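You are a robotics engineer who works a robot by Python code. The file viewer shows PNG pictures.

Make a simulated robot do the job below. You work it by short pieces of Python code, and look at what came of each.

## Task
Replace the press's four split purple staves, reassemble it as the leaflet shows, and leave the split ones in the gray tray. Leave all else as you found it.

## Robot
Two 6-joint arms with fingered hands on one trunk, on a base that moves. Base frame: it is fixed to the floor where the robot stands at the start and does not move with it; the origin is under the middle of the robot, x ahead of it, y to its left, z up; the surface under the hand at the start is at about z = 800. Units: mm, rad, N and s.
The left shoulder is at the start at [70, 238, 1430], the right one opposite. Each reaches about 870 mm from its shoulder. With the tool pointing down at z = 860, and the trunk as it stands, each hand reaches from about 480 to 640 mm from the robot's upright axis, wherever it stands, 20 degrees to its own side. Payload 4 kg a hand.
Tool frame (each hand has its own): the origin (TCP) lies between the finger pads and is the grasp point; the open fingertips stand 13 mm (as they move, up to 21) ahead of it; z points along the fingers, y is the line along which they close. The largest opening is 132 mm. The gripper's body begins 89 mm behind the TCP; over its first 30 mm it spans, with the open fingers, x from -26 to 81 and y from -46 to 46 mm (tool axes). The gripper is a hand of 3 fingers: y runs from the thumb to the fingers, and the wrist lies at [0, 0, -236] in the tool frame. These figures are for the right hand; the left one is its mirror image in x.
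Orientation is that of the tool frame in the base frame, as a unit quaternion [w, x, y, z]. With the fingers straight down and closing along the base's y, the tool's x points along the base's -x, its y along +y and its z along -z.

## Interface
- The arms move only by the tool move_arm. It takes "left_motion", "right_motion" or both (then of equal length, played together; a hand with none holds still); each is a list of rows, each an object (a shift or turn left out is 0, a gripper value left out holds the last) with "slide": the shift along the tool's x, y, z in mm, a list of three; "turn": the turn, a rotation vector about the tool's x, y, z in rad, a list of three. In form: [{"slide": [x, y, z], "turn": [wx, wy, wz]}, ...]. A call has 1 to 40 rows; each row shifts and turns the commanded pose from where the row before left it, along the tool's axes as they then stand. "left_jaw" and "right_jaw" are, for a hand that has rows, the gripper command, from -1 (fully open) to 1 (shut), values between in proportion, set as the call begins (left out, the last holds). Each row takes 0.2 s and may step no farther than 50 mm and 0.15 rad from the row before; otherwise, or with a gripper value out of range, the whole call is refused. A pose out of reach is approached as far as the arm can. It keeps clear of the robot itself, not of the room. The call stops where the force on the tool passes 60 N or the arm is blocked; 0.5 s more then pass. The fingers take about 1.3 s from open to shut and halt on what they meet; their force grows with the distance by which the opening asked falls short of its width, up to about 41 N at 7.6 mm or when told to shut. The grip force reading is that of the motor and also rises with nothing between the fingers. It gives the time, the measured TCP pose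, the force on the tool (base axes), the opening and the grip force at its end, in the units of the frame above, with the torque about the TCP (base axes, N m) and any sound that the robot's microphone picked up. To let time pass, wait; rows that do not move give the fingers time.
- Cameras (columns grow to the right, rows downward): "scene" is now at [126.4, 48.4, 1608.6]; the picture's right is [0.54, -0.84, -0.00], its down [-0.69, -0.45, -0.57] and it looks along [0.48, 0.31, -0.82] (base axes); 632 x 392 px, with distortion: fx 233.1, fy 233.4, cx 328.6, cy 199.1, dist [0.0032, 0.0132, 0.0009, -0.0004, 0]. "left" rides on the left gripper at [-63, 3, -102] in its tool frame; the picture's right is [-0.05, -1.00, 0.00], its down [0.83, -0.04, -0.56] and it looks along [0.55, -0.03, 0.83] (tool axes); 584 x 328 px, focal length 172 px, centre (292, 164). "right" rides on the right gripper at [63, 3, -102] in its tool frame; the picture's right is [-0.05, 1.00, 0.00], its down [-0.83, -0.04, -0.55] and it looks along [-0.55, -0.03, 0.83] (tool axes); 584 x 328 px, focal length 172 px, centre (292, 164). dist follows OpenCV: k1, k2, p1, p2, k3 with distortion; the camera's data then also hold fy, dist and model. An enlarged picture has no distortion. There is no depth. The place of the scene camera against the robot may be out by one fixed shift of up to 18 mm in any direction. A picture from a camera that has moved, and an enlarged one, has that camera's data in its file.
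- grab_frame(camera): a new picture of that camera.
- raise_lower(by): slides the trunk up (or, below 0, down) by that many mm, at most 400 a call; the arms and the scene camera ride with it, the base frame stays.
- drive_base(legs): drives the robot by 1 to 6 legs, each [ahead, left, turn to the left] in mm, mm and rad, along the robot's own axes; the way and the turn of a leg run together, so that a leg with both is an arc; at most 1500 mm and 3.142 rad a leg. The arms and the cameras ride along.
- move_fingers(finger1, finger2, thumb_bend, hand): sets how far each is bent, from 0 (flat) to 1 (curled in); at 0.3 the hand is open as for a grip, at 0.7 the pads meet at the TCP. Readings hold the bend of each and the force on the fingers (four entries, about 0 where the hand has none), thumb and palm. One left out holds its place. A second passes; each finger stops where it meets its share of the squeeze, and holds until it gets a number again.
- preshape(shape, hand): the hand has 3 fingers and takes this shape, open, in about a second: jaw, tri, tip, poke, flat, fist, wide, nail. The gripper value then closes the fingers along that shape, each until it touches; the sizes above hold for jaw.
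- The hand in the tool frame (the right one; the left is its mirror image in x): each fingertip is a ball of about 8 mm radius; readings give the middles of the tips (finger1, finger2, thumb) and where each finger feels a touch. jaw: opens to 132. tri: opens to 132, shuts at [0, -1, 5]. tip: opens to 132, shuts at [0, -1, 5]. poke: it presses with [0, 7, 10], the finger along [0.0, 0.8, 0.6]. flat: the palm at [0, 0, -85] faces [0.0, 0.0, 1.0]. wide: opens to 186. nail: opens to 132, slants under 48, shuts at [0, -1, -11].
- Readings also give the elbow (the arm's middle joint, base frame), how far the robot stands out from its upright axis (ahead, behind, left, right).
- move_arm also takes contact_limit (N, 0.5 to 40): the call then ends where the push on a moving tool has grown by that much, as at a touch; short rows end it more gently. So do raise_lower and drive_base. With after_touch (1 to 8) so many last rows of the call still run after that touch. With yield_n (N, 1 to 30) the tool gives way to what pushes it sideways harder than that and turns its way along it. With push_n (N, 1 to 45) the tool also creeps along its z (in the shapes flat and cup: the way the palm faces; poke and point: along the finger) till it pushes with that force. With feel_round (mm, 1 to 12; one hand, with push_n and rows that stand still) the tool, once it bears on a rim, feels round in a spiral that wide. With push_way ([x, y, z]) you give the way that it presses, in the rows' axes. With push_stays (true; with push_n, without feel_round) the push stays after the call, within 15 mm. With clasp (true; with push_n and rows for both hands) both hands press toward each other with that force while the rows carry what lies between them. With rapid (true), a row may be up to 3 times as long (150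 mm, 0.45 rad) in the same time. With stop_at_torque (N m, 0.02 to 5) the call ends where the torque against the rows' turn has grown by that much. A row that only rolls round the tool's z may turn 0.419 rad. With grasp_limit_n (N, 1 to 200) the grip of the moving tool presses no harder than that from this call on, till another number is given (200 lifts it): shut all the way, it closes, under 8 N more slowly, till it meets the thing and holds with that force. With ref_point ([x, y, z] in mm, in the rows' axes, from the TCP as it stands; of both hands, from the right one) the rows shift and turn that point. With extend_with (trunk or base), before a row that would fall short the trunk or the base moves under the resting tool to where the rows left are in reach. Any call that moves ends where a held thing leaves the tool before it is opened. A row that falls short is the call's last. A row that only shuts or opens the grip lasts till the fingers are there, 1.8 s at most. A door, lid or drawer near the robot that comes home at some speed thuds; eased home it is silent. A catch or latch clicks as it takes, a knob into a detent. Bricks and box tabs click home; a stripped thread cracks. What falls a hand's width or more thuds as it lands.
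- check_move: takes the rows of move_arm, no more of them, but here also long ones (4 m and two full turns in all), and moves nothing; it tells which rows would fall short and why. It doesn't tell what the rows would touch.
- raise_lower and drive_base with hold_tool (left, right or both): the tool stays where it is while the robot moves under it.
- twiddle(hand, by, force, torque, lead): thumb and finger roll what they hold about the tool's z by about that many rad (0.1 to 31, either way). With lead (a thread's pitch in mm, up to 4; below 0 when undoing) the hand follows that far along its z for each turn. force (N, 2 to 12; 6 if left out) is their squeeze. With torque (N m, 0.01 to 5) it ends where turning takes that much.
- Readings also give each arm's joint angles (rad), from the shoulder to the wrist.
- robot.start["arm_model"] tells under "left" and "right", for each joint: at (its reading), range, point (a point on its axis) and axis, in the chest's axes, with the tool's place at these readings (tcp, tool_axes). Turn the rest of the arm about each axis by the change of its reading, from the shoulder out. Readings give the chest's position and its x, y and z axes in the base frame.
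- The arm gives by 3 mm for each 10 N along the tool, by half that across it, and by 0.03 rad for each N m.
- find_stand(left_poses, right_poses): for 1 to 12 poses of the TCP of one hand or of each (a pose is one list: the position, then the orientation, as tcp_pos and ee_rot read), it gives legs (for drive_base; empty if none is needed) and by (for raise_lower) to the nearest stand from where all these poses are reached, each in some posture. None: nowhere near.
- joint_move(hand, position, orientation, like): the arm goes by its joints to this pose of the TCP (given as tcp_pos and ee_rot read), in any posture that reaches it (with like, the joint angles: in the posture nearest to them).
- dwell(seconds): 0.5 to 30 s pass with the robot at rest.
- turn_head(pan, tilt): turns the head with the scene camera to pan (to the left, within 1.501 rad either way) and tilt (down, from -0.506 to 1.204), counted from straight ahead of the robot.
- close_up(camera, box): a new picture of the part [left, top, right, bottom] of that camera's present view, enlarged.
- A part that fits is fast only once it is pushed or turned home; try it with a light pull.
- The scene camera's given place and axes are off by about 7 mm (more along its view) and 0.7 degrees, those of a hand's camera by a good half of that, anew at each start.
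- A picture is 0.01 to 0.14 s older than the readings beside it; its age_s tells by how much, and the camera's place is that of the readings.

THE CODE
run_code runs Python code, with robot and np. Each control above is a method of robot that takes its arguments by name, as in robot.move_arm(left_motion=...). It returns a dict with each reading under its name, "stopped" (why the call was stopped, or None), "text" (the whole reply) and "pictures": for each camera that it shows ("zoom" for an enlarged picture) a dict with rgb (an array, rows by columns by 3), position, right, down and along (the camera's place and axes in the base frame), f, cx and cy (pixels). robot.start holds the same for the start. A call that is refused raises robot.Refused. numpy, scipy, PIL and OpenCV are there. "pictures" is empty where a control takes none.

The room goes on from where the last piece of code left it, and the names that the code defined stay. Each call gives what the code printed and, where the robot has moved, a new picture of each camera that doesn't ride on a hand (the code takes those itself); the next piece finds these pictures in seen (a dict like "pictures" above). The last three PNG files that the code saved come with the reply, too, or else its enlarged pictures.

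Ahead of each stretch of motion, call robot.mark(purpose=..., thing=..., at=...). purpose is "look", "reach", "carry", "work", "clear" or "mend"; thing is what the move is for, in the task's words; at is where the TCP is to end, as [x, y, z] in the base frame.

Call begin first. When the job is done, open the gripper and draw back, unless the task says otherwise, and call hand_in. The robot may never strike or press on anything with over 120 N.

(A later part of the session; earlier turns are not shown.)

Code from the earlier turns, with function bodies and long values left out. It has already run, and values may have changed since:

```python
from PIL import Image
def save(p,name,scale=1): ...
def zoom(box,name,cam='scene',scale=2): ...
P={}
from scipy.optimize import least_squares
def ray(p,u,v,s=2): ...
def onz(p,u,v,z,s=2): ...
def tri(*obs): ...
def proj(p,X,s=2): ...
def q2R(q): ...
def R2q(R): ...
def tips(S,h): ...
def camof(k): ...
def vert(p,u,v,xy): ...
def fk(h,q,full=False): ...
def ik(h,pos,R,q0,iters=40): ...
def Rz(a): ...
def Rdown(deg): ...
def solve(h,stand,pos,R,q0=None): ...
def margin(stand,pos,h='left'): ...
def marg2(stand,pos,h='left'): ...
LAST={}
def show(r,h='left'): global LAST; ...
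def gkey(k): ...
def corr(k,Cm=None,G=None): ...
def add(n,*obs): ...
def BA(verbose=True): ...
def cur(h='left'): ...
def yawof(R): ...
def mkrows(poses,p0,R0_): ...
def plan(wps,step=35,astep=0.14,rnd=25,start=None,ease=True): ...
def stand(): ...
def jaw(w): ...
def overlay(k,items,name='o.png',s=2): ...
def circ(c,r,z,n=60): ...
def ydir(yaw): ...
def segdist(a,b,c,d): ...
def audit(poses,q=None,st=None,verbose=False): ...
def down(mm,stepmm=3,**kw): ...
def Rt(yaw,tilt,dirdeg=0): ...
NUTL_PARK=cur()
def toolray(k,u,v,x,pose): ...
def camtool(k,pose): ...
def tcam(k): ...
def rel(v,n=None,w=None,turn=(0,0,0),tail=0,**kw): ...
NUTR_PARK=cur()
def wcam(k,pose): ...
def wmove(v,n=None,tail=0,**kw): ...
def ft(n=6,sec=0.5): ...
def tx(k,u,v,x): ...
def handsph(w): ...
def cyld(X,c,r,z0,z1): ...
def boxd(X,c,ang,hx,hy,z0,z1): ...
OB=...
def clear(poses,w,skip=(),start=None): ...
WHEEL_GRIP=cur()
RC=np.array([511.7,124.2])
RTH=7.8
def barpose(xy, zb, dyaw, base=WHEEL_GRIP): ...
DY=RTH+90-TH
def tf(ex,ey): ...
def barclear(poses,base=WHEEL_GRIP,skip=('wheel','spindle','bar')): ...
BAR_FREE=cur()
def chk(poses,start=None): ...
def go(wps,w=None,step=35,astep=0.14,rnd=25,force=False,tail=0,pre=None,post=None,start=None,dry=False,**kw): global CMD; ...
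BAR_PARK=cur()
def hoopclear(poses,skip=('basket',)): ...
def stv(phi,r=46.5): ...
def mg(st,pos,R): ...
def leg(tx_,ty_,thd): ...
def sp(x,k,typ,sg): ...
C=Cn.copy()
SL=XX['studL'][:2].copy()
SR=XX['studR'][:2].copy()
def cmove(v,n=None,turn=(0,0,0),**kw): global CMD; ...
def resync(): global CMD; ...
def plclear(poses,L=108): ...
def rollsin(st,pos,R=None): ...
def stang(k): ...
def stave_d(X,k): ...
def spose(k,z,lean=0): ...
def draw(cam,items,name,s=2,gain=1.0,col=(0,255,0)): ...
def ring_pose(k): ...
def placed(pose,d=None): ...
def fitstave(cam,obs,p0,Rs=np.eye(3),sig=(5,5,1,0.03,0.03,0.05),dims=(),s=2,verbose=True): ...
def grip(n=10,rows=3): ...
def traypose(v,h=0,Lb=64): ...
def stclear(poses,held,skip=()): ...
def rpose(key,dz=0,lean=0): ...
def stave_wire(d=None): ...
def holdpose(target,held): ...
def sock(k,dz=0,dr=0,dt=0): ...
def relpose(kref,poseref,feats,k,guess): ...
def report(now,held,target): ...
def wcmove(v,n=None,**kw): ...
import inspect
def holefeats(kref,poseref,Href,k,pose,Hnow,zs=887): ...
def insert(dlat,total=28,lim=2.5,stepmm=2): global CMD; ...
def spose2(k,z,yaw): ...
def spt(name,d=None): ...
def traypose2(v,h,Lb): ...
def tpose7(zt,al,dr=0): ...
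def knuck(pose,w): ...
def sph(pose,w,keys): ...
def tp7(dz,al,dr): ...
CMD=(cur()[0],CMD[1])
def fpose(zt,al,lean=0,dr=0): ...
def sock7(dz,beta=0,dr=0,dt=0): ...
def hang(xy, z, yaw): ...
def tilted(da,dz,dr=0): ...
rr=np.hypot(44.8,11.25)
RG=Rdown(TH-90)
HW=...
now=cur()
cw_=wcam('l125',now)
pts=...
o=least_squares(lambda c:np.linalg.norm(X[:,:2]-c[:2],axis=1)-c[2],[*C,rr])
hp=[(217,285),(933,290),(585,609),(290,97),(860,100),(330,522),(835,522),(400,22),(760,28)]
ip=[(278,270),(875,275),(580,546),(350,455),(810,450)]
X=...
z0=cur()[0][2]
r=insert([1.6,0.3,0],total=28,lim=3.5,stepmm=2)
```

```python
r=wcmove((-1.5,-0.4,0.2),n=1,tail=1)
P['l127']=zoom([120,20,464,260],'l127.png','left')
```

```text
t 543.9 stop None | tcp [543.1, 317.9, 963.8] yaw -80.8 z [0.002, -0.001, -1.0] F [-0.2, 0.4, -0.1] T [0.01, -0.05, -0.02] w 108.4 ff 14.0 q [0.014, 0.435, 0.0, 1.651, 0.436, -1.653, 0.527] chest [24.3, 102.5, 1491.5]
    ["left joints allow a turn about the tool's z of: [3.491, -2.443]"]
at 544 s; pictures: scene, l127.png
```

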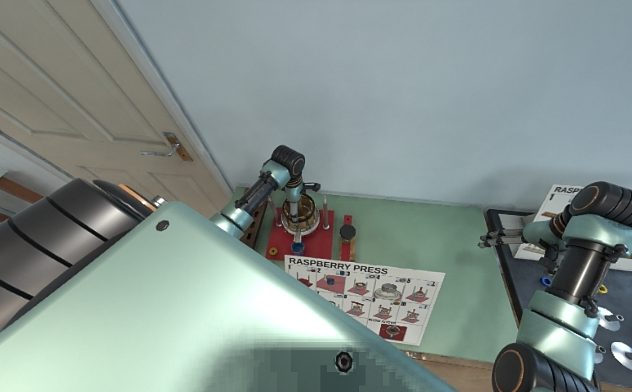

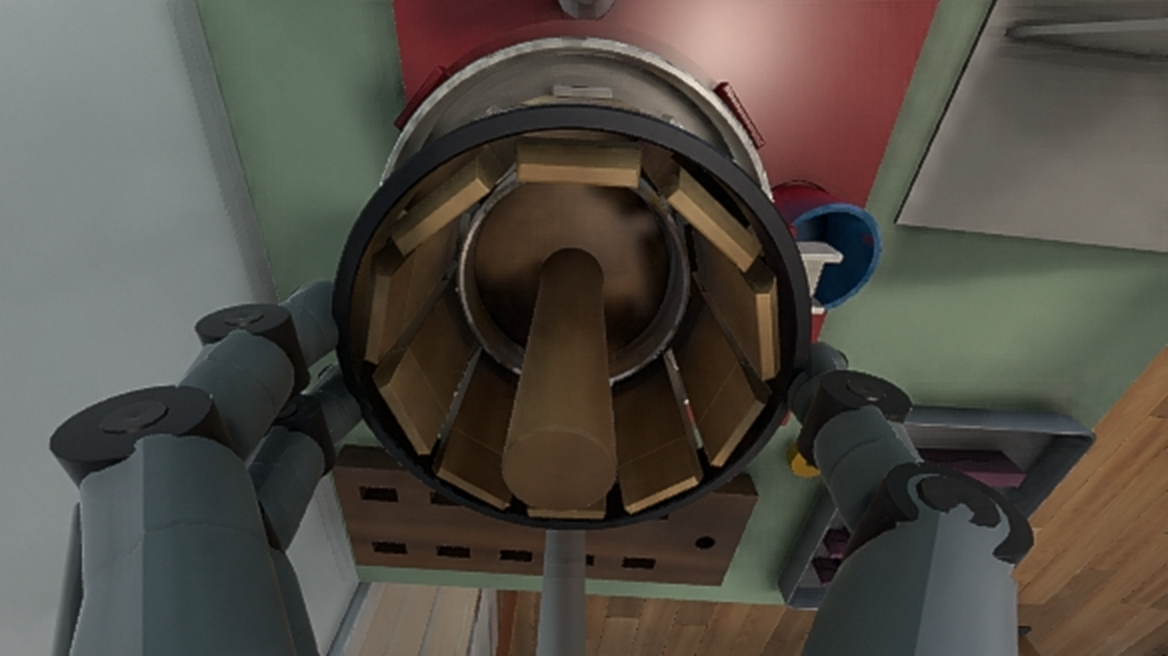

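```python
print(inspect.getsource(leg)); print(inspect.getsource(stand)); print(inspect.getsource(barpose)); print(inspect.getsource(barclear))
print([ (j['range']) for j in robot.start['arm_model']['left']['joints']] if 'joints' in robot.start['arm_model']['left'] else robot.start['arm_model']['left'])
print(stand(), LAST['right_tcp_pos'], LAST['right_elbow'] if 'right_elbow' in LAST else [k for k in LAST if 'elbow' in k])
print(RC,DY,RTH,BAR_PARK[0],BAR_PARK[1][:,2],BAR_FREE[0], NUTL_PARK[0],NUTR_PARK[0])
bw=[barpose(RC+[1,5],828,DY),barpose(RC+[2,6],840,DY),barpose(RC+[6,25],862,DY),barpose(RC+[4,45],920,65),barpose(tf(-58,-110),990,25),barpose(tf(-46,-40),1012,0),barpose(tf(-32,-3),1049,0),barpose(C,1049,0),barpose(C,1006,0)]
for st in (stand(),(-65.8,-0.7,0,stand()[3])):
    print('stand',st)
    ps=plan(bw,14,0.08,25,start=BAR_PARK)[0]
    audit(ps,q=np.array([0,0.1,0,1.5,0.1,-1.5,0.3]),st=st)
    for nm,ps in (('nutL',[([411,391,831],Rdown(0))]),('nutR',[([348,443,817],Rdown(0))]),('SL',[([*SL,z],Rdown(0)) for z in (1036,1065)]),('SR',[([*SR,z],Rdown(0)) for z in (1036,1065)])):
        print(nm,[round(rollsin(st,p,R)[0],2) for p,R in ps],end=' '); audit([(np.array(p,float),R) for p,R in ps],q=np.array([0,0.4,0,1.5,0.4,-1.5,1.5]),st=st)
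```

```text
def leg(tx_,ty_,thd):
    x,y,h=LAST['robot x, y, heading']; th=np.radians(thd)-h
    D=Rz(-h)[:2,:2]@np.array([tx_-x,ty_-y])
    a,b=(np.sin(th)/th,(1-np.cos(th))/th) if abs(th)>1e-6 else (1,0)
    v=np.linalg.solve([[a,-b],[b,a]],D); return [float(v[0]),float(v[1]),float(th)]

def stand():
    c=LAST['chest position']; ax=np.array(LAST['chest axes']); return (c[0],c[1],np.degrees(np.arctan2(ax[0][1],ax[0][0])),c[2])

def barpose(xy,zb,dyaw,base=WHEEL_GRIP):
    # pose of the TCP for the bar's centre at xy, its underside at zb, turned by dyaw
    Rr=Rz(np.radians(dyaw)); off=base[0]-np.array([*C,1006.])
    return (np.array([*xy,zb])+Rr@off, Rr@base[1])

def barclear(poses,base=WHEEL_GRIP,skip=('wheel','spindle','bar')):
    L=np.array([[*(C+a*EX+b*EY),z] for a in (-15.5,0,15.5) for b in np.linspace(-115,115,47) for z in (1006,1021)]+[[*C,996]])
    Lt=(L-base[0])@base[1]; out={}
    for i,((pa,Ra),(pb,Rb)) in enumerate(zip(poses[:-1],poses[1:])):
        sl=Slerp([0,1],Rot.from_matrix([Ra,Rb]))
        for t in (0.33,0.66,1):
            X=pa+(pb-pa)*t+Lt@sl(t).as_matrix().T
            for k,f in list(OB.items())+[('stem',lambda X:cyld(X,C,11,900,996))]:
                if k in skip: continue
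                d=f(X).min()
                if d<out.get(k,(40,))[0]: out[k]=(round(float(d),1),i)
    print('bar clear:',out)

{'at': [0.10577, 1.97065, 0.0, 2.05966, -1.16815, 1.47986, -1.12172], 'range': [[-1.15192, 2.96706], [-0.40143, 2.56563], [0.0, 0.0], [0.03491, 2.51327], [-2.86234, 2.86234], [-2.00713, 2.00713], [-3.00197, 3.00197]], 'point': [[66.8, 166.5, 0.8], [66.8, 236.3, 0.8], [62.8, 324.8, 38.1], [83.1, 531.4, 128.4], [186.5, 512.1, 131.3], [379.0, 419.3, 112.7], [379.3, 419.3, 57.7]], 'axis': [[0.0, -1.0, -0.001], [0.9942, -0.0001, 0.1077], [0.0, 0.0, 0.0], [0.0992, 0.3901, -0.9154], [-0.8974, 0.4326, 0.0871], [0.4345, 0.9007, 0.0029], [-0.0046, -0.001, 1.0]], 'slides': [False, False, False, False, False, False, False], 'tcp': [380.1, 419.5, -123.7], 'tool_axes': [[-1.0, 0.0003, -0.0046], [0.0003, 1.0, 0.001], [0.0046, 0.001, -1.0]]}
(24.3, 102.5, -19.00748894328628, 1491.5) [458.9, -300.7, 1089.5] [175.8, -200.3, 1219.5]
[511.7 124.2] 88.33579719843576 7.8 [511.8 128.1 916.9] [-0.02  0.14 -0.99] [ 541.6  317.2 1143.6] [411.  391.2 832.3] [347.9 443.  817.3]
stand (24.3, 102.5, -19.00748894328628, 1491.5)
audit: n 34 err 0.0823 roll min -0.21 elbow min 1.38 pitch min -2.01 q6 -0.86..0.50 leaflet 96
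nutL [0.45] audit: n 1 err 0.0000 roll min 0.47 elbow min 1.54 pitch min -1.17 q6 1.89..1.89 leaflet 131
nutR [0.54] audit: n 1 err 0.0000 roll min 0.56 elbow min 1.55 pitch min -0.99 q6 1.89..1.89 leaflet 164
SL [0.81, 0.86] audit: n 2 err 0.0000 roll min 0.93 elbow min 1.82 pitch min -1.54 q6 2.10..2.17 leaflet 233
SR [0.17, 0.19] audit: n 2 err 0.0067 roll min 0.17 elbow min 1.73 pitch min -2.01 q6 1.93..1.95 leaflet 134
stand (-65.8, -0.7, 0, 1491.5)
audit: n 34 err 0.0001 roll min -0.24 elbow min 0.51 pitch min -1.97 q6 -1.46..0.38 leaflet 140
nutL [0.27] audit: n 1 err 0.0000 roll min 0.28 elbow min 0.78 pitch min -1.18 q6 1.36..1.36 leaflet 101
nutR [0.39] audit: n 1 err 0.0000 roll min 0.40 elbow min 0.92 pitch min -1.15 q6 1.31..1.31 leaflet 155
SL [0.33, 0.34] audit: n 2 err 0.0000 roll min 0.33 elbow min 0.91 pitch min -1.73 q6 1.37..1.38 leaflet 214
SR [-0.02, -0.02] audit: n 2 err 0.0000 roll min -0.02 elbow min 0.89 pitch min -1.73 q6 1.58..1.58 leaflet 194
at 544 s; pictures: none, as the robot has not moved
```

```python
p1,R1=CMD
robot.mark(purpose='clear',thing='hoop',at=[float(x) for x in p1+[0,0,70]])
r=go([(p1+[0,0,70],R1)],w=132,step=25,start=CMD,pre=[CMD,CMD,CMD])
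P['l128']=zoom([200,50,380,210],'l128.png','left')
P['s128']=zoom([284,195,318,229],'s128.png')
print(leg(-65.8,-0.7,0),LAST['robot x, y, heading'])
```

```text
audit: n 7 err 0.0000 roll min 0.42 elbow min 1.63 pitch min -1.83 q6 0.52..0.62 leaflet 163
t 546.5 stop None | tcp [544.5, 317.4, 1034.2] yaw -80.8 z [0.0, 0.0, -1.0] F [0.4, 0.1, -0.7] T [0.0, 0.0, -0.01] w 131.8 ff 0.0 q [0.037, 0.531, 0.0, 1.826, 0.55, -1.824, 0.625] chest [24.2, 102.6, 1491.5]
    ["left joints allow a turn about the tool's z of: [3.491, -2.269]"]
[-70.16792682953054, -115.56579394863252, 0.328] [21.9, 101.4, -0.328]
at 547 s; pictures: scene, l128.png, s128.png
```

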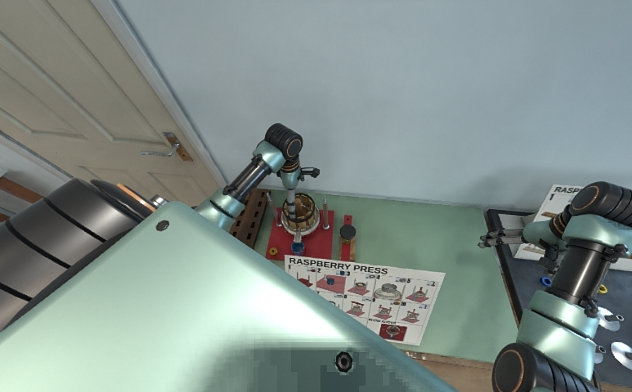

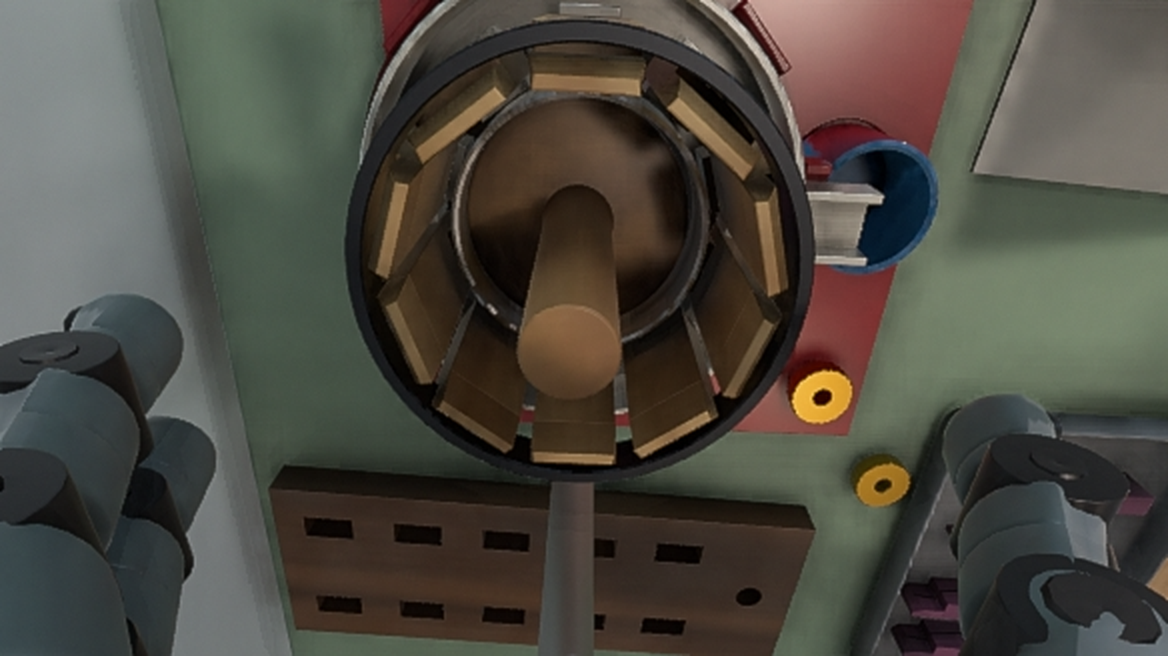

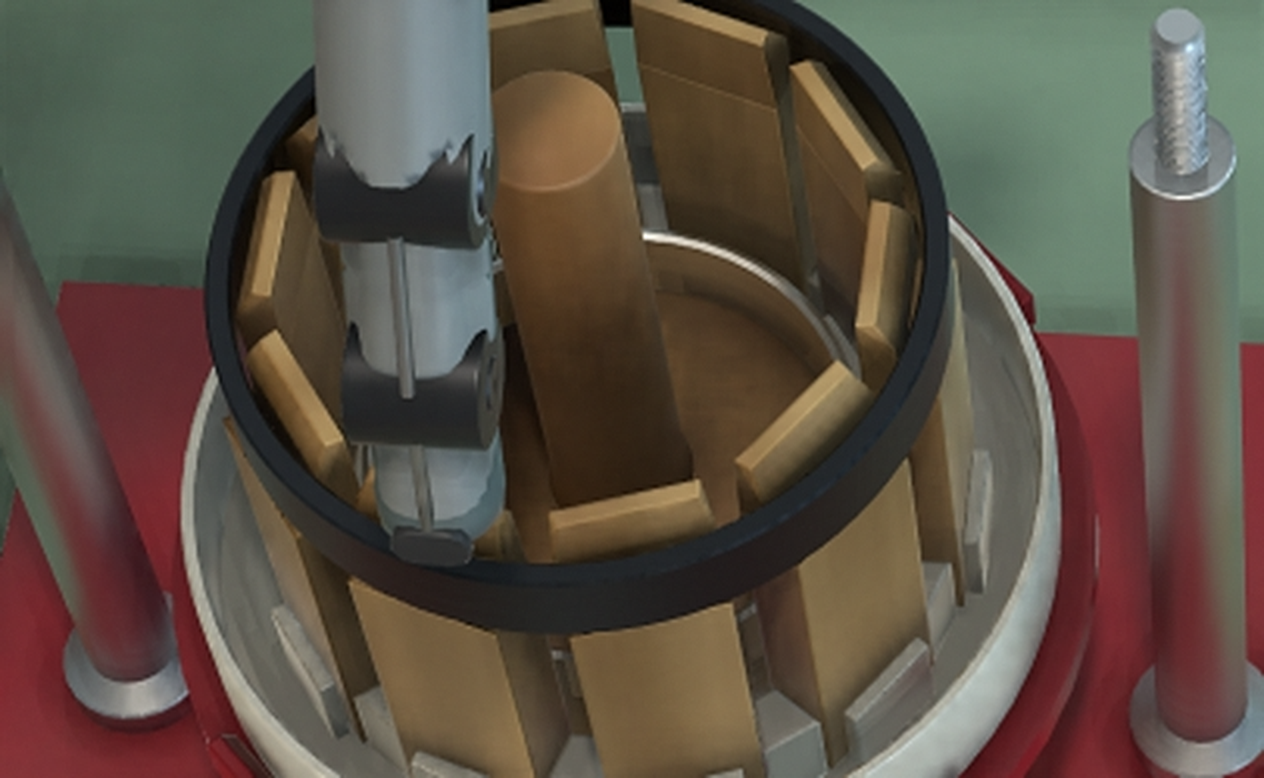

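```python
robot.mark(purpose='reach',thing='crossbar',at=[float(x) for x in cur()[0]])
r=robot.drive_base(legs=[leg(-65.8,-0.7,0)],hold_tool='left'); show(r); print(r['robot x, y, heading'],r['right_tcp_pos'])
CMD=(cur()[0],CMD[1])
P['l129']=zoom([200,50,380,210],'l129.png','left')
```

```text
t 550.0 stop None | tcp [544.2, 321.0, 1032.2] yaw -80.3 z [-0.007, 0.001, -1.0] F [-0.2, -0.4, -0.2] T [-0.03, 0.01, 0.02] w 131.8 ff 0.0 q [0.681, 0.161, 0.0, 1.0, 0.124, -1.688, 0.082] chest [-61.6, 1.8, 1491.9]
[-64.7, 0.8, -0.004] [477.6, -237.9, 1090.5]
at 550 s; pictures: scene, l129.png
```

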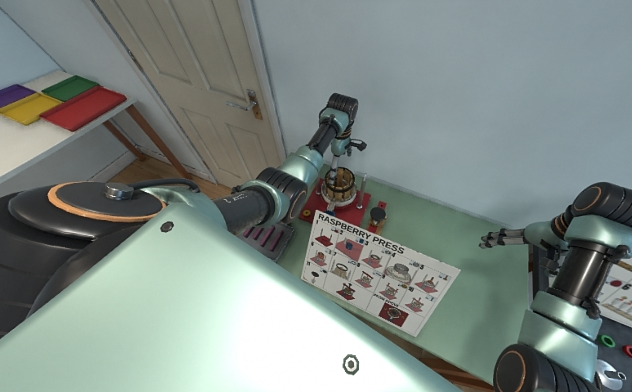

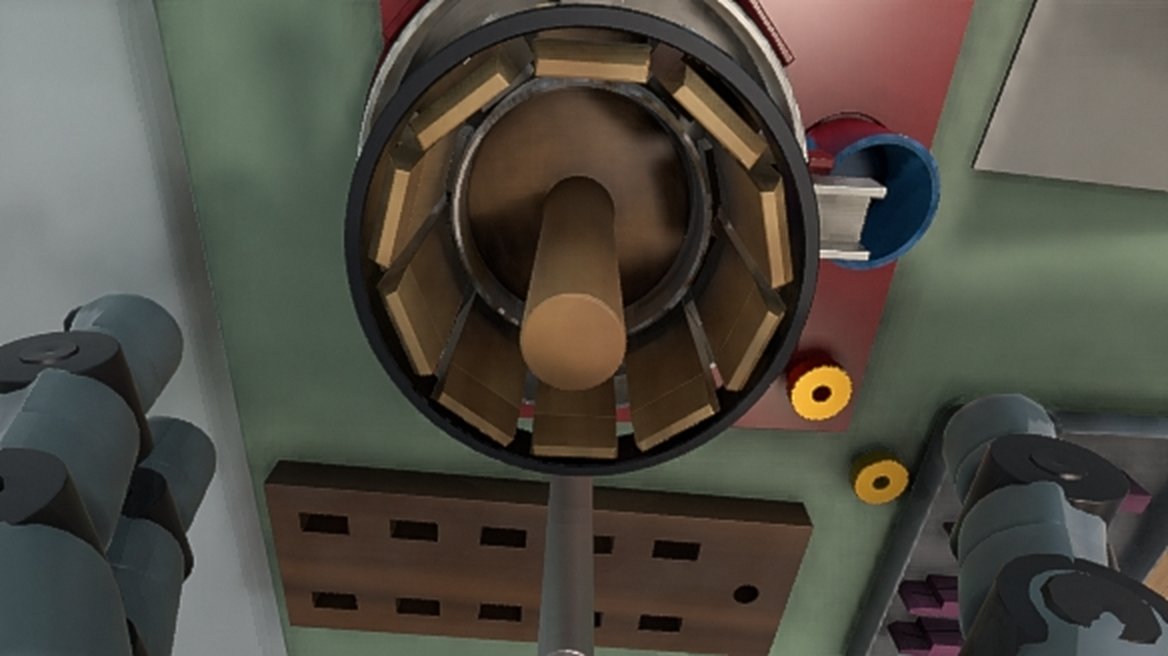

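```python
CMD=cur()
im=Image.new('RGB',(1168,656))
for i,k in enumerate(('l29','l33','l37','l38')): im.paste(Image.fromarray(np.asarray(P[k]['rgb']).astype(np.uint8)).resize((584,328)),((i%2)*584,(i//2)*328)); print(k,P[k]['f'],P[k]['cx'],P[k]['cy'],P[k]['position'])
im.save('o.png')
OB['hoop']=lambda X:cyld(X,C,58,952,966)
RBP=BAR_PARK[1]
wps=[([505,290,1050],Rdown(-81)),([488,225,1045],Rt(-82,4,97)),([503,165,990],RBP),(BAR_PARK[0]+[0,0,40],RBP),(BAR_PARK[0]+[0,0,28],RBP)]
poses=go(wps,step=26,astep=0.12,rnd=20,dry=True,start=CMD)
clear(poses,[78,132],start=CMD)
```

```text
l29 312.6 295.6 189.5 [ 467.3  301.5 1197.9]
l33 312.6 295.6 189.5 [ 466.3  299.8 1236.1]
l37 234.5 294.7 196.8 [ 524.8   52.9 1009.3]
l38 234.5 294.7 196.8 [ 524.8   51.5 1009.9]
audit: n 12 err 0.0001 roll min -0.25 elbow min 0.73 pitch min -1.86 q6 0.09..0.34 leaflet 143
clear: {'postR': (-9.4, 6), 'wheel': (20.2, 11)}
at 550 s; pictures: scene, o.png
```

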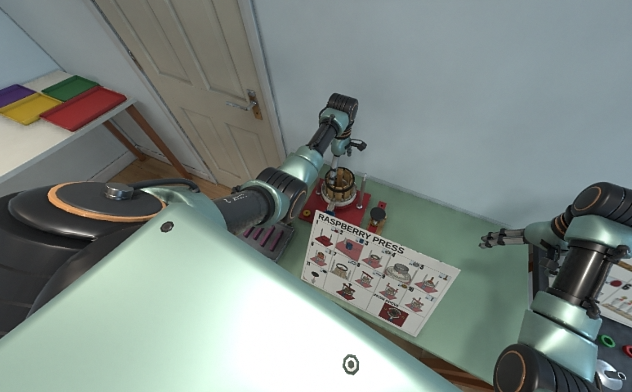

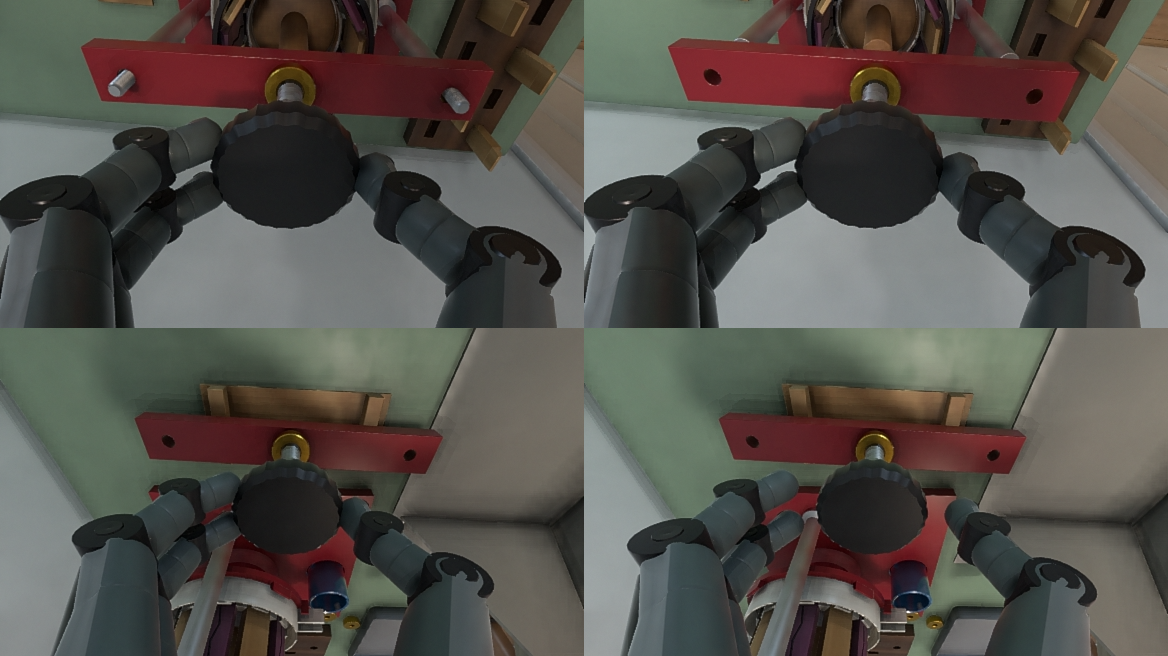

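```python
for wps in ([([500,285,1045],Rdown(-81)),([470,225,1035],Rt(-82,4,97)),([485,160,985],RBP),(BAR_PARK[0]+[0,0,36],RBP),(BAR_PARK[0]+[0,0,26],RBP)],
            [([512,285,1058],Rdown(-81)),([490,215,1060],Rt(-82,4,97)),([493,155,1000],RBP),(BAR_PARK[0]+[0,0,36],RBP),(BAR_PARK[0]+[0,0,26],RBP)]):
    poses=go(wps,step=26,astep=0.12,rnd=20,dry=True,start=CMD)
    clear(poses,[78],start=CMD); clear(poses[:5],[132],start=CMD)
```

```text
audit: n 12 err 0.0000 roll min -0.25 elbow min 0.71 pitch min -1.86 q6 0.09..0.34 leaflet 130
left hand would fall short: row 9, 10, 11 (row 9: the arm would meet the robot's body; short by 18.0 mm and 0.017 rad; another posture of the arm reaches the last pose; with extend_with the robot looks for a place from which the rows are in reach)
clear: {'stem': (27.7, 1), 'postR': (15.5, 5), 'wheel': (18.8, 11)}
clear: {'postR': (3.3, 4)}
audit: n 12 err 0.0000 roll min -0.25 elbow min 0.71 pitch min -1.89 q6 0.09..0.34 leaflet 142
left hand would fall short: row 9, 10, 11 (row 9: the arm would meet the robot's body; short by 20.0 mm and 0.017 rad; another posture of the arm reaches the last pose; with extend_with the robot looks for a place from which the rows are in reach)
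clear: {'postR': (9.9, 6), 'wheel': (18.8, 11)}
clear: {'postR': (7.3, 4)}
at 550 s; pictures: scene
```

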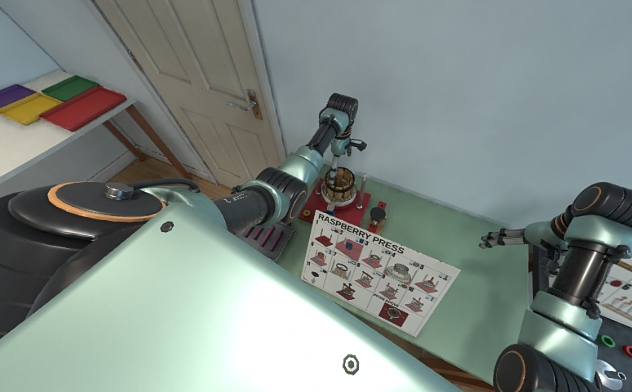

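```python
for wps in ([([498,285,1042],Rdown(-81)),([470,228,1025],Rdown(-82)),([490,172,975],Rt(-82.5,2,97)),(BAR_PARK[0]+[0,3,32],Rt(-82.5,6,97)),(BAR_PARK[0]+[0,0,14],RBP)],
            [([498,285,1042],Rdown(-81)),([470,228,1025],Rdown(-82)),([494,172,970],Rt(-82.5,3,97)),(BAR_PARK[0]+[0,2,30],Rt(-82.5,7,97)),(BAR_PARK[0]+[0,0,1],RBP)]):
    poses=go(wps,step=24,astep=0.12,rnd=20,dry=True,start=CMD)
    clear(poses,[80],start=CMD); clear(poses[:4],[132],start=CMD)
```

```text
audit: n 13 err 0.0001 roll min -0.24 elbow min 0.63 pitch min -1.83 q6 0.09..0.36 leaflet 132
clear: {'stem': (25.6, 2), 'postR': (8.3, 7), 'wheel': (13.1, 12)}
clear: {'stem': (29.7, 3)}
audit: n 13 err 0.0001 roll min -0.24 elbow min 0.52 pitch min -1.83 q6 0.09..0.39 leaflet 132
clear: {'stem': (25.6, 2), 'postR': (5.9, 7), 'wheel': (11.6, 12), 'spindle': (27.8, 12)}
clear: {'stem': (29.7, 3), 'postR': (26.9, 3)}
at 550 s; pictures: scene
```

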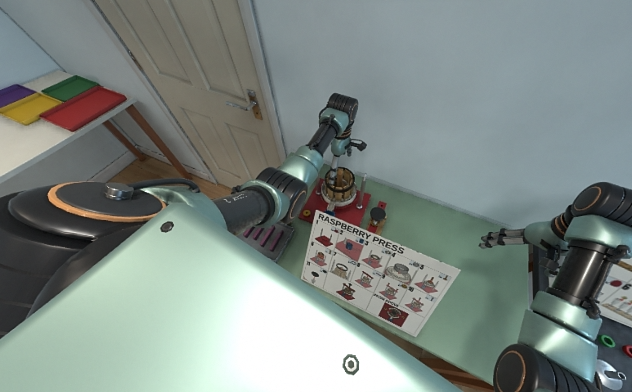

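```python
wps=[([498,285,1042],Rdown(-81)),([467,224,1023],Rdown(-82)),([486,168,973],Rt(-82.5,2,97)),(BAR_PARK[0]+[0,3,31],Rt(-82.5,6,97)),(BAR_PARK[0]+[0,0,0.5],RBP)]
poses=go(wps,step=24,astep=0.12,rnd=18,dry=True,start=CMD)
clear(poses,[80],start=CMD)
robot.mark(purpose='reach',thing='crossbar',at=[float(x) for x in BAR_PARK[0]])
r=go(wps,w=78,step=24,astep=0.12,rnd=18,start=CMD)
P['l130']=zoom([150,20,430,260],'l130.png','left')
a=np.asarray(P['l130']['rgb']).astype(float); b=np.asarray(P['l37']['rgb']).astype(float)
Image.fromarray(((a+b)/2).astype(np.uint8)).resize((1168,656),Image.LANCZOS).save('o.png')
```

```text
audit: n 13 err 0.0001 roll min -0.24 elbow min 0.52 pitch min -1.83 q6 0.09..0.39 leaflet 128
clear: {'stem': (25.6, 2), 'postR': (12.9, 7), 'wheel': (11.6, 12), 'spindle': (27.7, 12)}
audit: n 13 err 0.0001 roll min -0.24 elbow min 0.52 pitch min -1.83 q6 0.09..0.39 leaflet 128
t 553.8 stop None | tcp [511.8, 128.4, 918.9] yaw -82.4 z [-0.011, 0.139, -0.99] F [0.8, 0.2, -0.1] T [0.01, 0.0, 0.05] w 78.6 ff 0.0 q [0.688, -0.237, 0.0, 0.585, -0.328, -1.332, 0.374] chest [-62.4, 0.1, 1492.1]
    ["left joints allow a turn about the tool's z of: [3.316, -2.618]"]
at 554 s; pictures: scene, l130.png, o.png
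```

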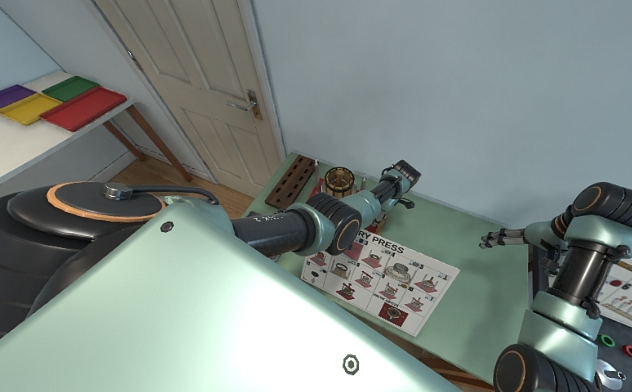

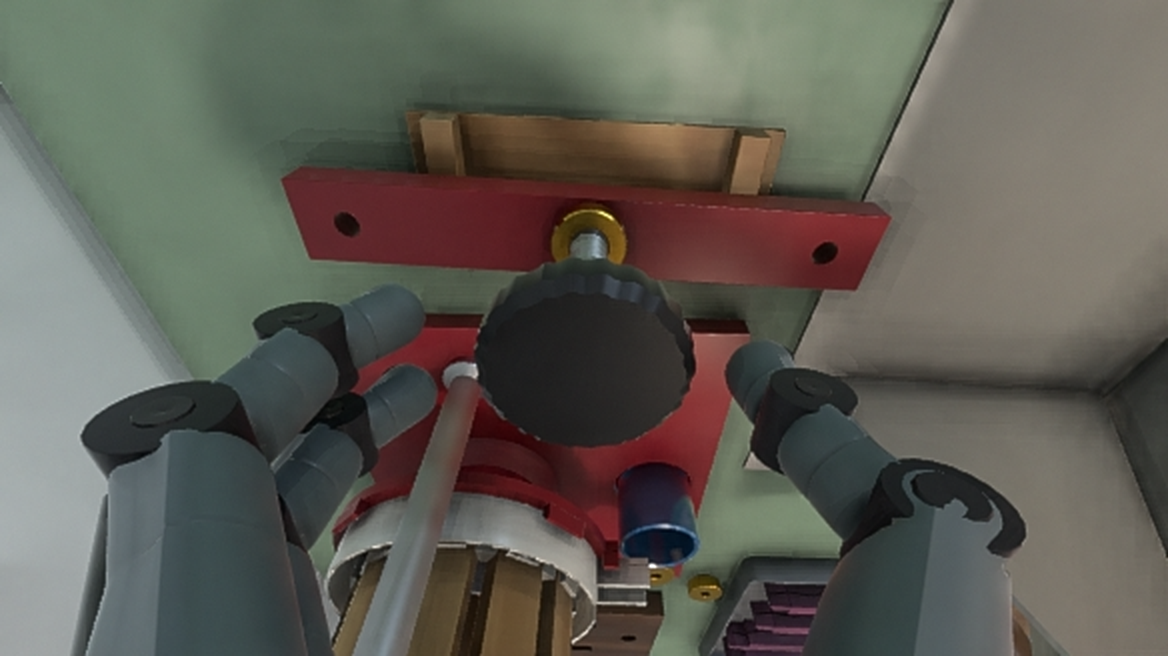

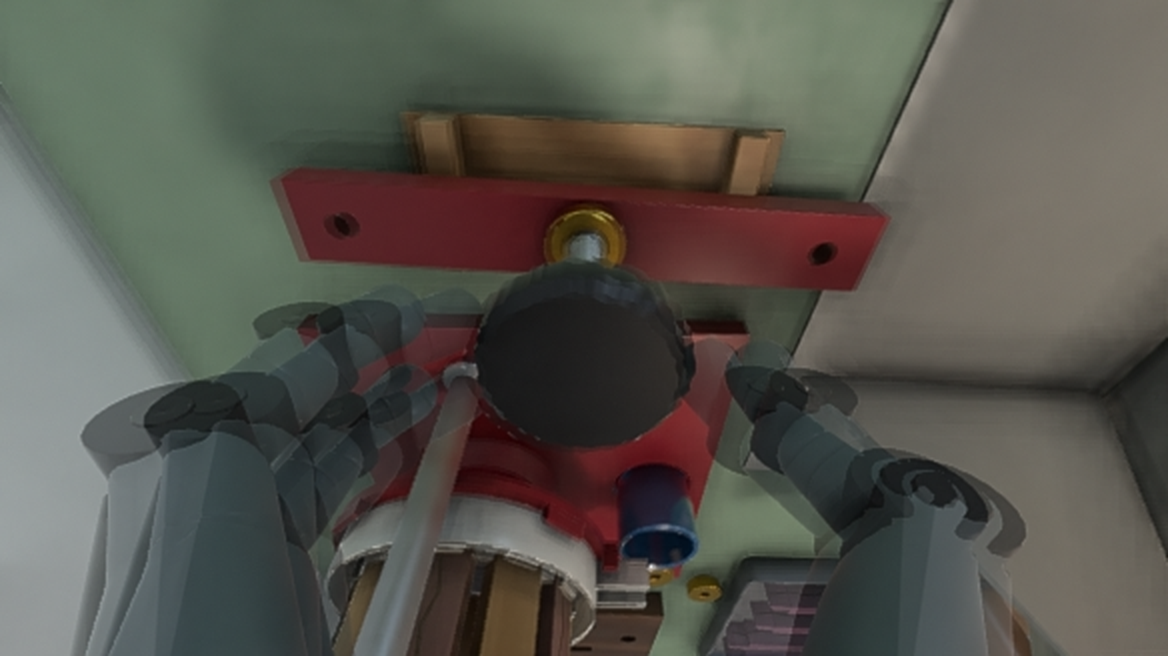

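```python
r=cmove((-0.5,-1.8,1.5),n=1,tail=5,left_jaw=1,grasp_limit_n=30); print(r['left_fingertips'],r['left_touch'],r['left_finger forces'],r.get('left_mean force'))
P['l131']=zoom([150,20,430,260],'l131.png','left')
a=np.asarray(P['l131']['rgb']).astype(float); b=np.asarray(P['l37']['rgb']).astype(float)
Image.fromarray(((a+b)/2).astype(np.uint8)).resize((1168,656),Image.LANCZOS).save('o.png')
bw=[barpose(RC+[1,5],832,DY),barpose(RC+[2,7],843,DY),barpose(RC+[6,25],864,DY),barpose(RC+[4,45],920,65),barpose(tf(-58,-110),990,25),barpose(tf(-46,-40),1012,0),barpose(tf(-32,-3),1049,0),barpose(C,1049,0)]
poses=go(bw,step=14,astep=0.08,rnd=25,dry=True,start=CMD)
barclear([CMD]+poses); print(CMD[0],barpose(RC+[1,5],816,DY)[0], poses[0][0],poses[1][0],poses[2][0])
```

```text
t 555.5 stop None | tcp [510.6, 128.6, 918.0] yaw -82.4 z [-0.011, 0.139, -0.99] F [0.2, 0.3, 1.0] T [0.02, 0.0, 0.0] w 50.7 ff 30.0 q [0.677, -0.239, 0.0, 0.6, -0.332, -1.337, 0.372] chest [-61.9, 0.2, 1492.0]
    ["left joints allow a turn about the tool's z of: [3.316, -2.618]"]
[[-12.5, 32.0, 4.2], [12.1, 32.8, 5.4], [0.1, -35.4, 4.3]] [[-9.9, 27.0, 4.8], [11.4, 28.0, 4.8], [1.2, -28.8, 4.1]] [8.1, 9.5, 0.1, 0.1, 17.3, 0.1] [0.36, 0.23, -0.03]
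audit: n 31 err 0.0000 roll min -0.24 elbow min 0.57 pitch min -1.98 q6 -1.45..0.38 leaflet 136
bar clear: {'leaflet': (39.8, 0), 'postR': (8.8, 28), 'hoop': (29.4, 19), 'st5': (29.1, 20), 'st6': (30.5, 20), 'st4': (30.1, 20), 'st3': (35.8, 22), 'stem': (24.1, 24), 'postL': (8.8, 28)}
[510.06 127.58 915.84] [512.5  128.13 916.1 ] [511.08 127.82 922.69] [512.88 128.92 936.36] [514.53 134.79 948.54]
at 555 s; pictures: scene, l131.png, o.png
```

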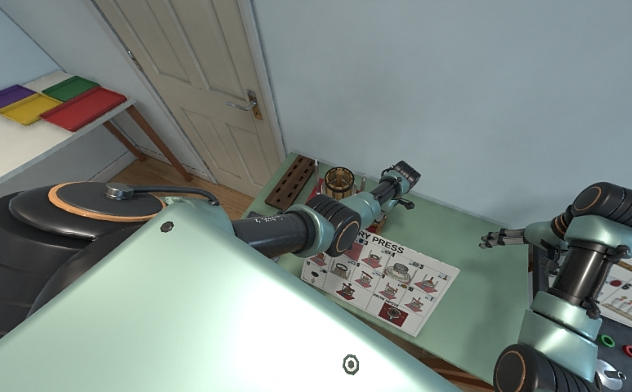

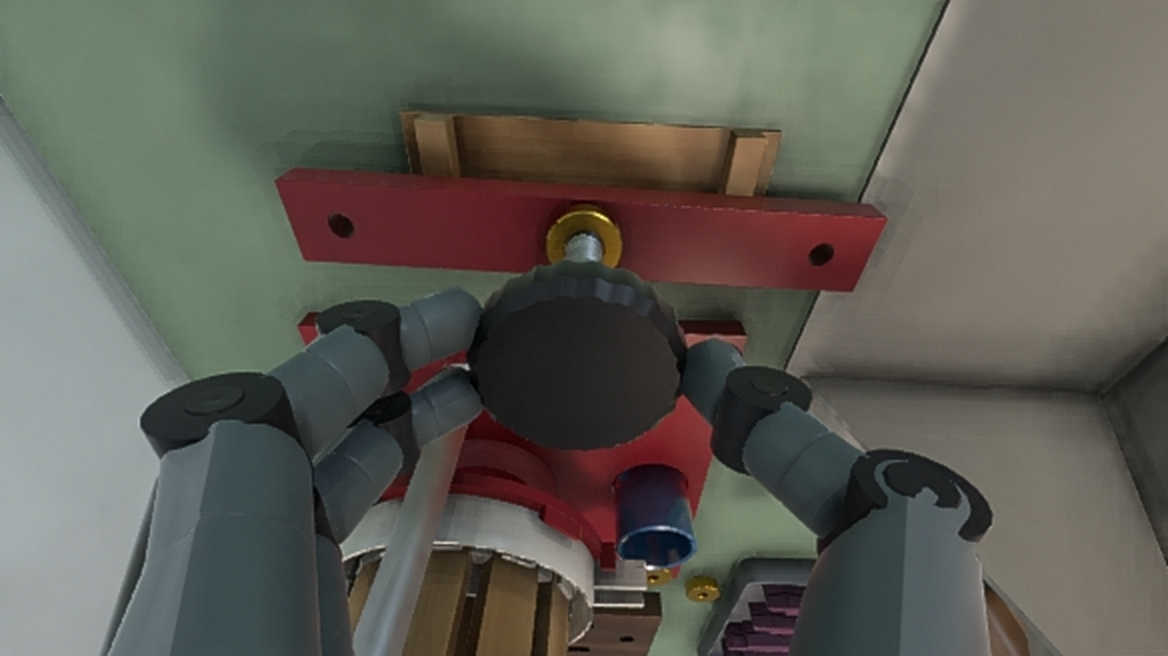

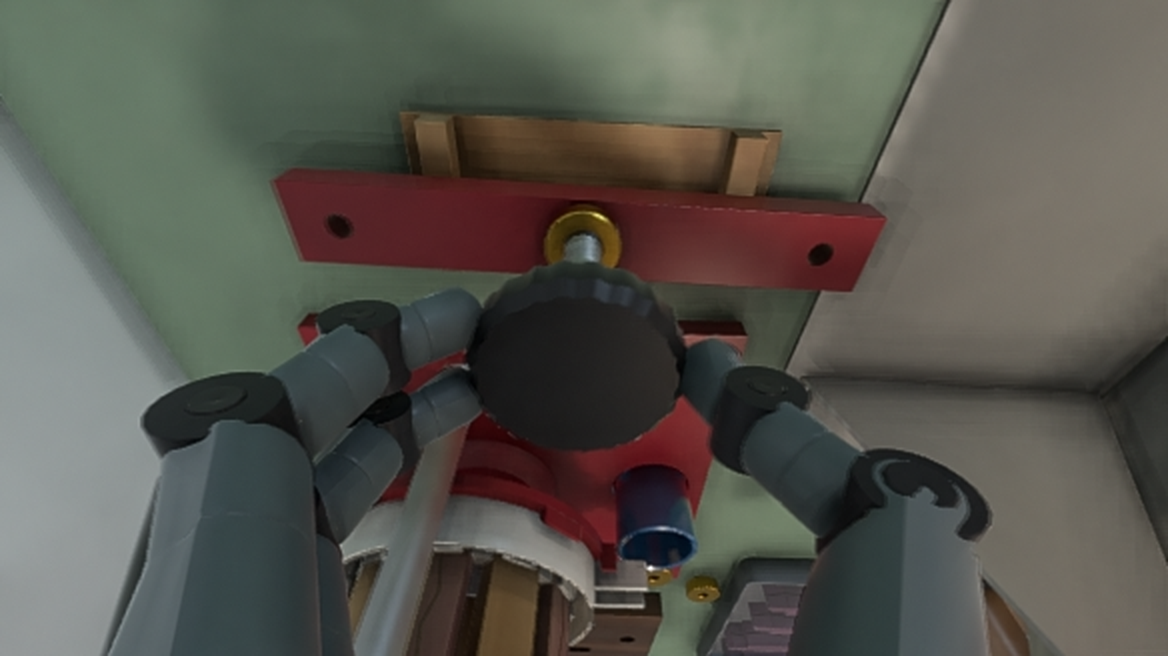

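```python
robot.mark(purpose='carry',thing='crossbar',at=[float(x) for x in WHEEL_GRIP[0]])
for k in ('wheel','spindle','bar'): OB.pop(k,None)
r=go(bw[:6]+[barpose(tf(-32,-3),1049,0)],step=14,astep=0.08,rnd=25,start=CMD,pre=[CMD]); print(r['left_fingertips'],r['left_finger forces'])
P['l132']=zoom([150,60,430,240],'l132.png','left')
a=np.asarray(P['l132']['rgb']).astype(float); b=np.asarray(P['l33']['rgb']).astype(float)
Image.fromarray(((a+b)/2).astype(np.uint8)).resize((1168,656),Image.LANCZOS).save('o.png')
P['s132']=zoom([295,135,385,215],'s132.png')
```

```text
audit: n 30 err 0.0000 roll min -0.24 elbow min 0.53 pitch min -1.99 q6 -1.41..0.38 leaflet 133
t 562.4 stop None | tcp [509.4, 310.6, 1151.0] yaw -170.3 z [0.136, 0.024, -0.99] F [-0.1, 0.7, -5.1] T [-0.05, 0.02, 0.0] w 49.4 ff 29.6 q [0.546, 0.194, 0.0, 1.607, 0.168, -2.011, -1.407] chest [-61.1, 0.5, 1490.4]
    ["left joints allow a turn about the tool's z of: [1.571, -4.363]"]
[[-12.4, 31.6, 4.6], [12.1, 32.8, 5.4], [0.2, -34.2, 3.4]] [13.6, 15.7, 0.1, 0.1, 28.6, 0.0]
at 563 s; pictures: scene, l132.png, o.png, s132.png
```

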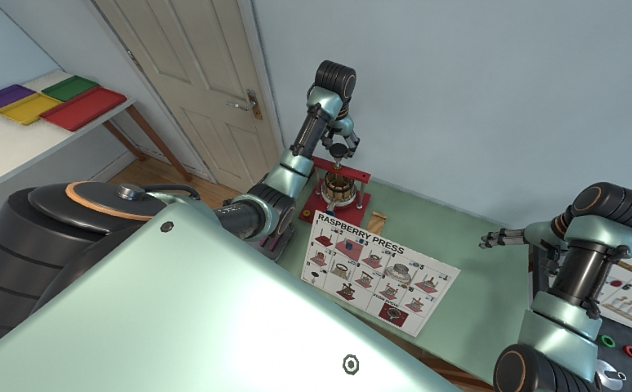

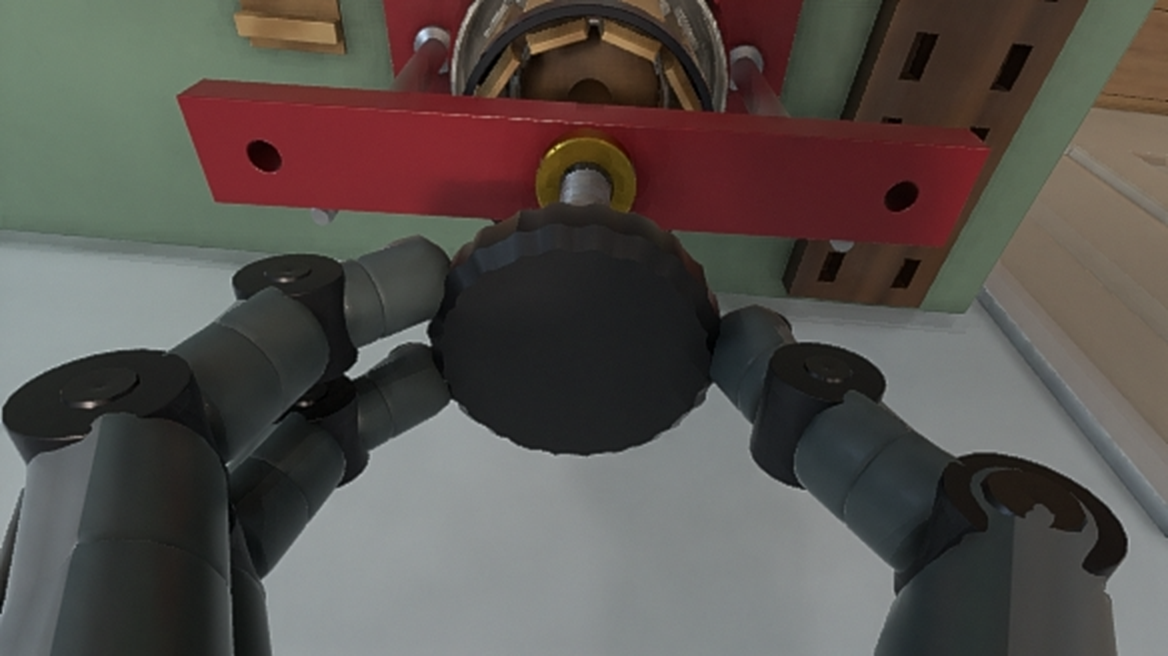

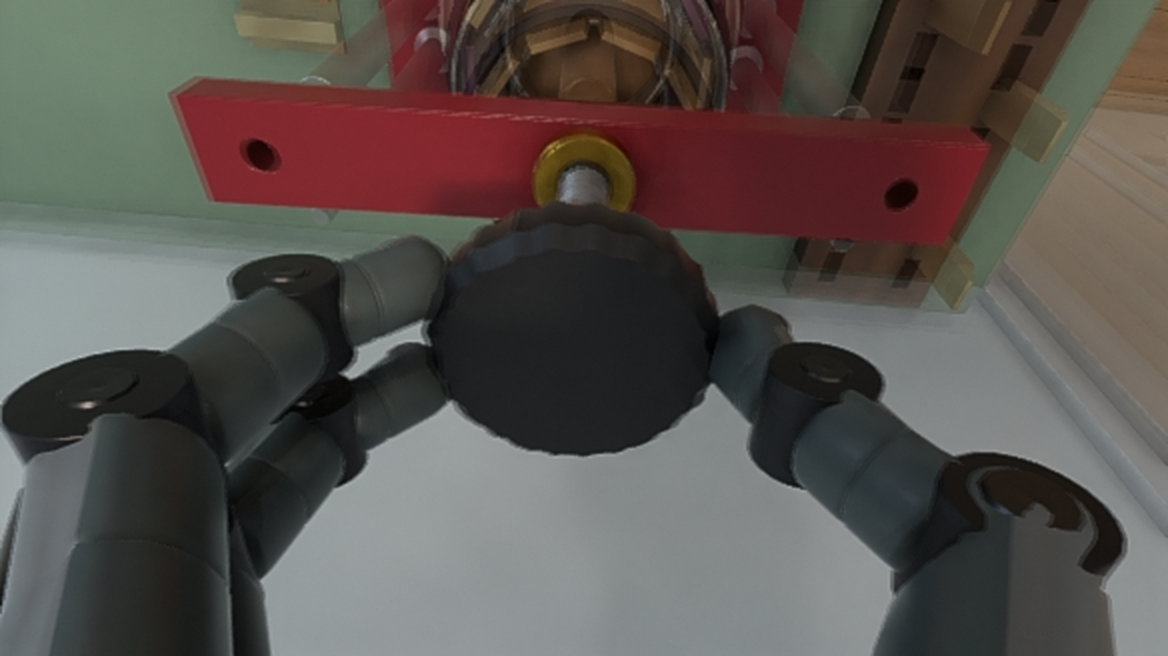

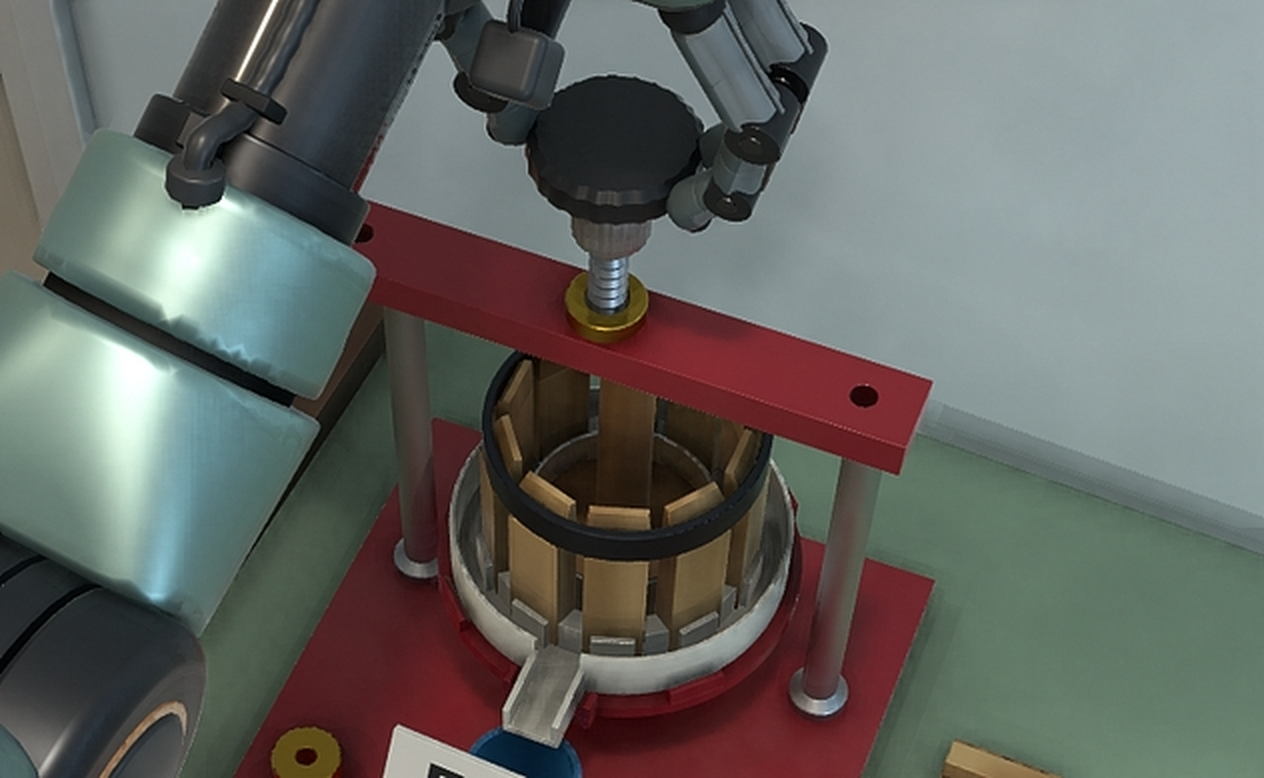

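```python
P['l133']=zoom([178,90,238,130],'l133.png','left')
P['l134']=zoom([345,100,405,140],'l134.png','left')
Image.fromarray(np.asarray(P['l33']['rgb']).astype(np.uint8)).resize((1168,656),Image.LANCZOS).save('o.png')
```

```text
at 563 s; pictures: l133.png, l134.png, o.png
```

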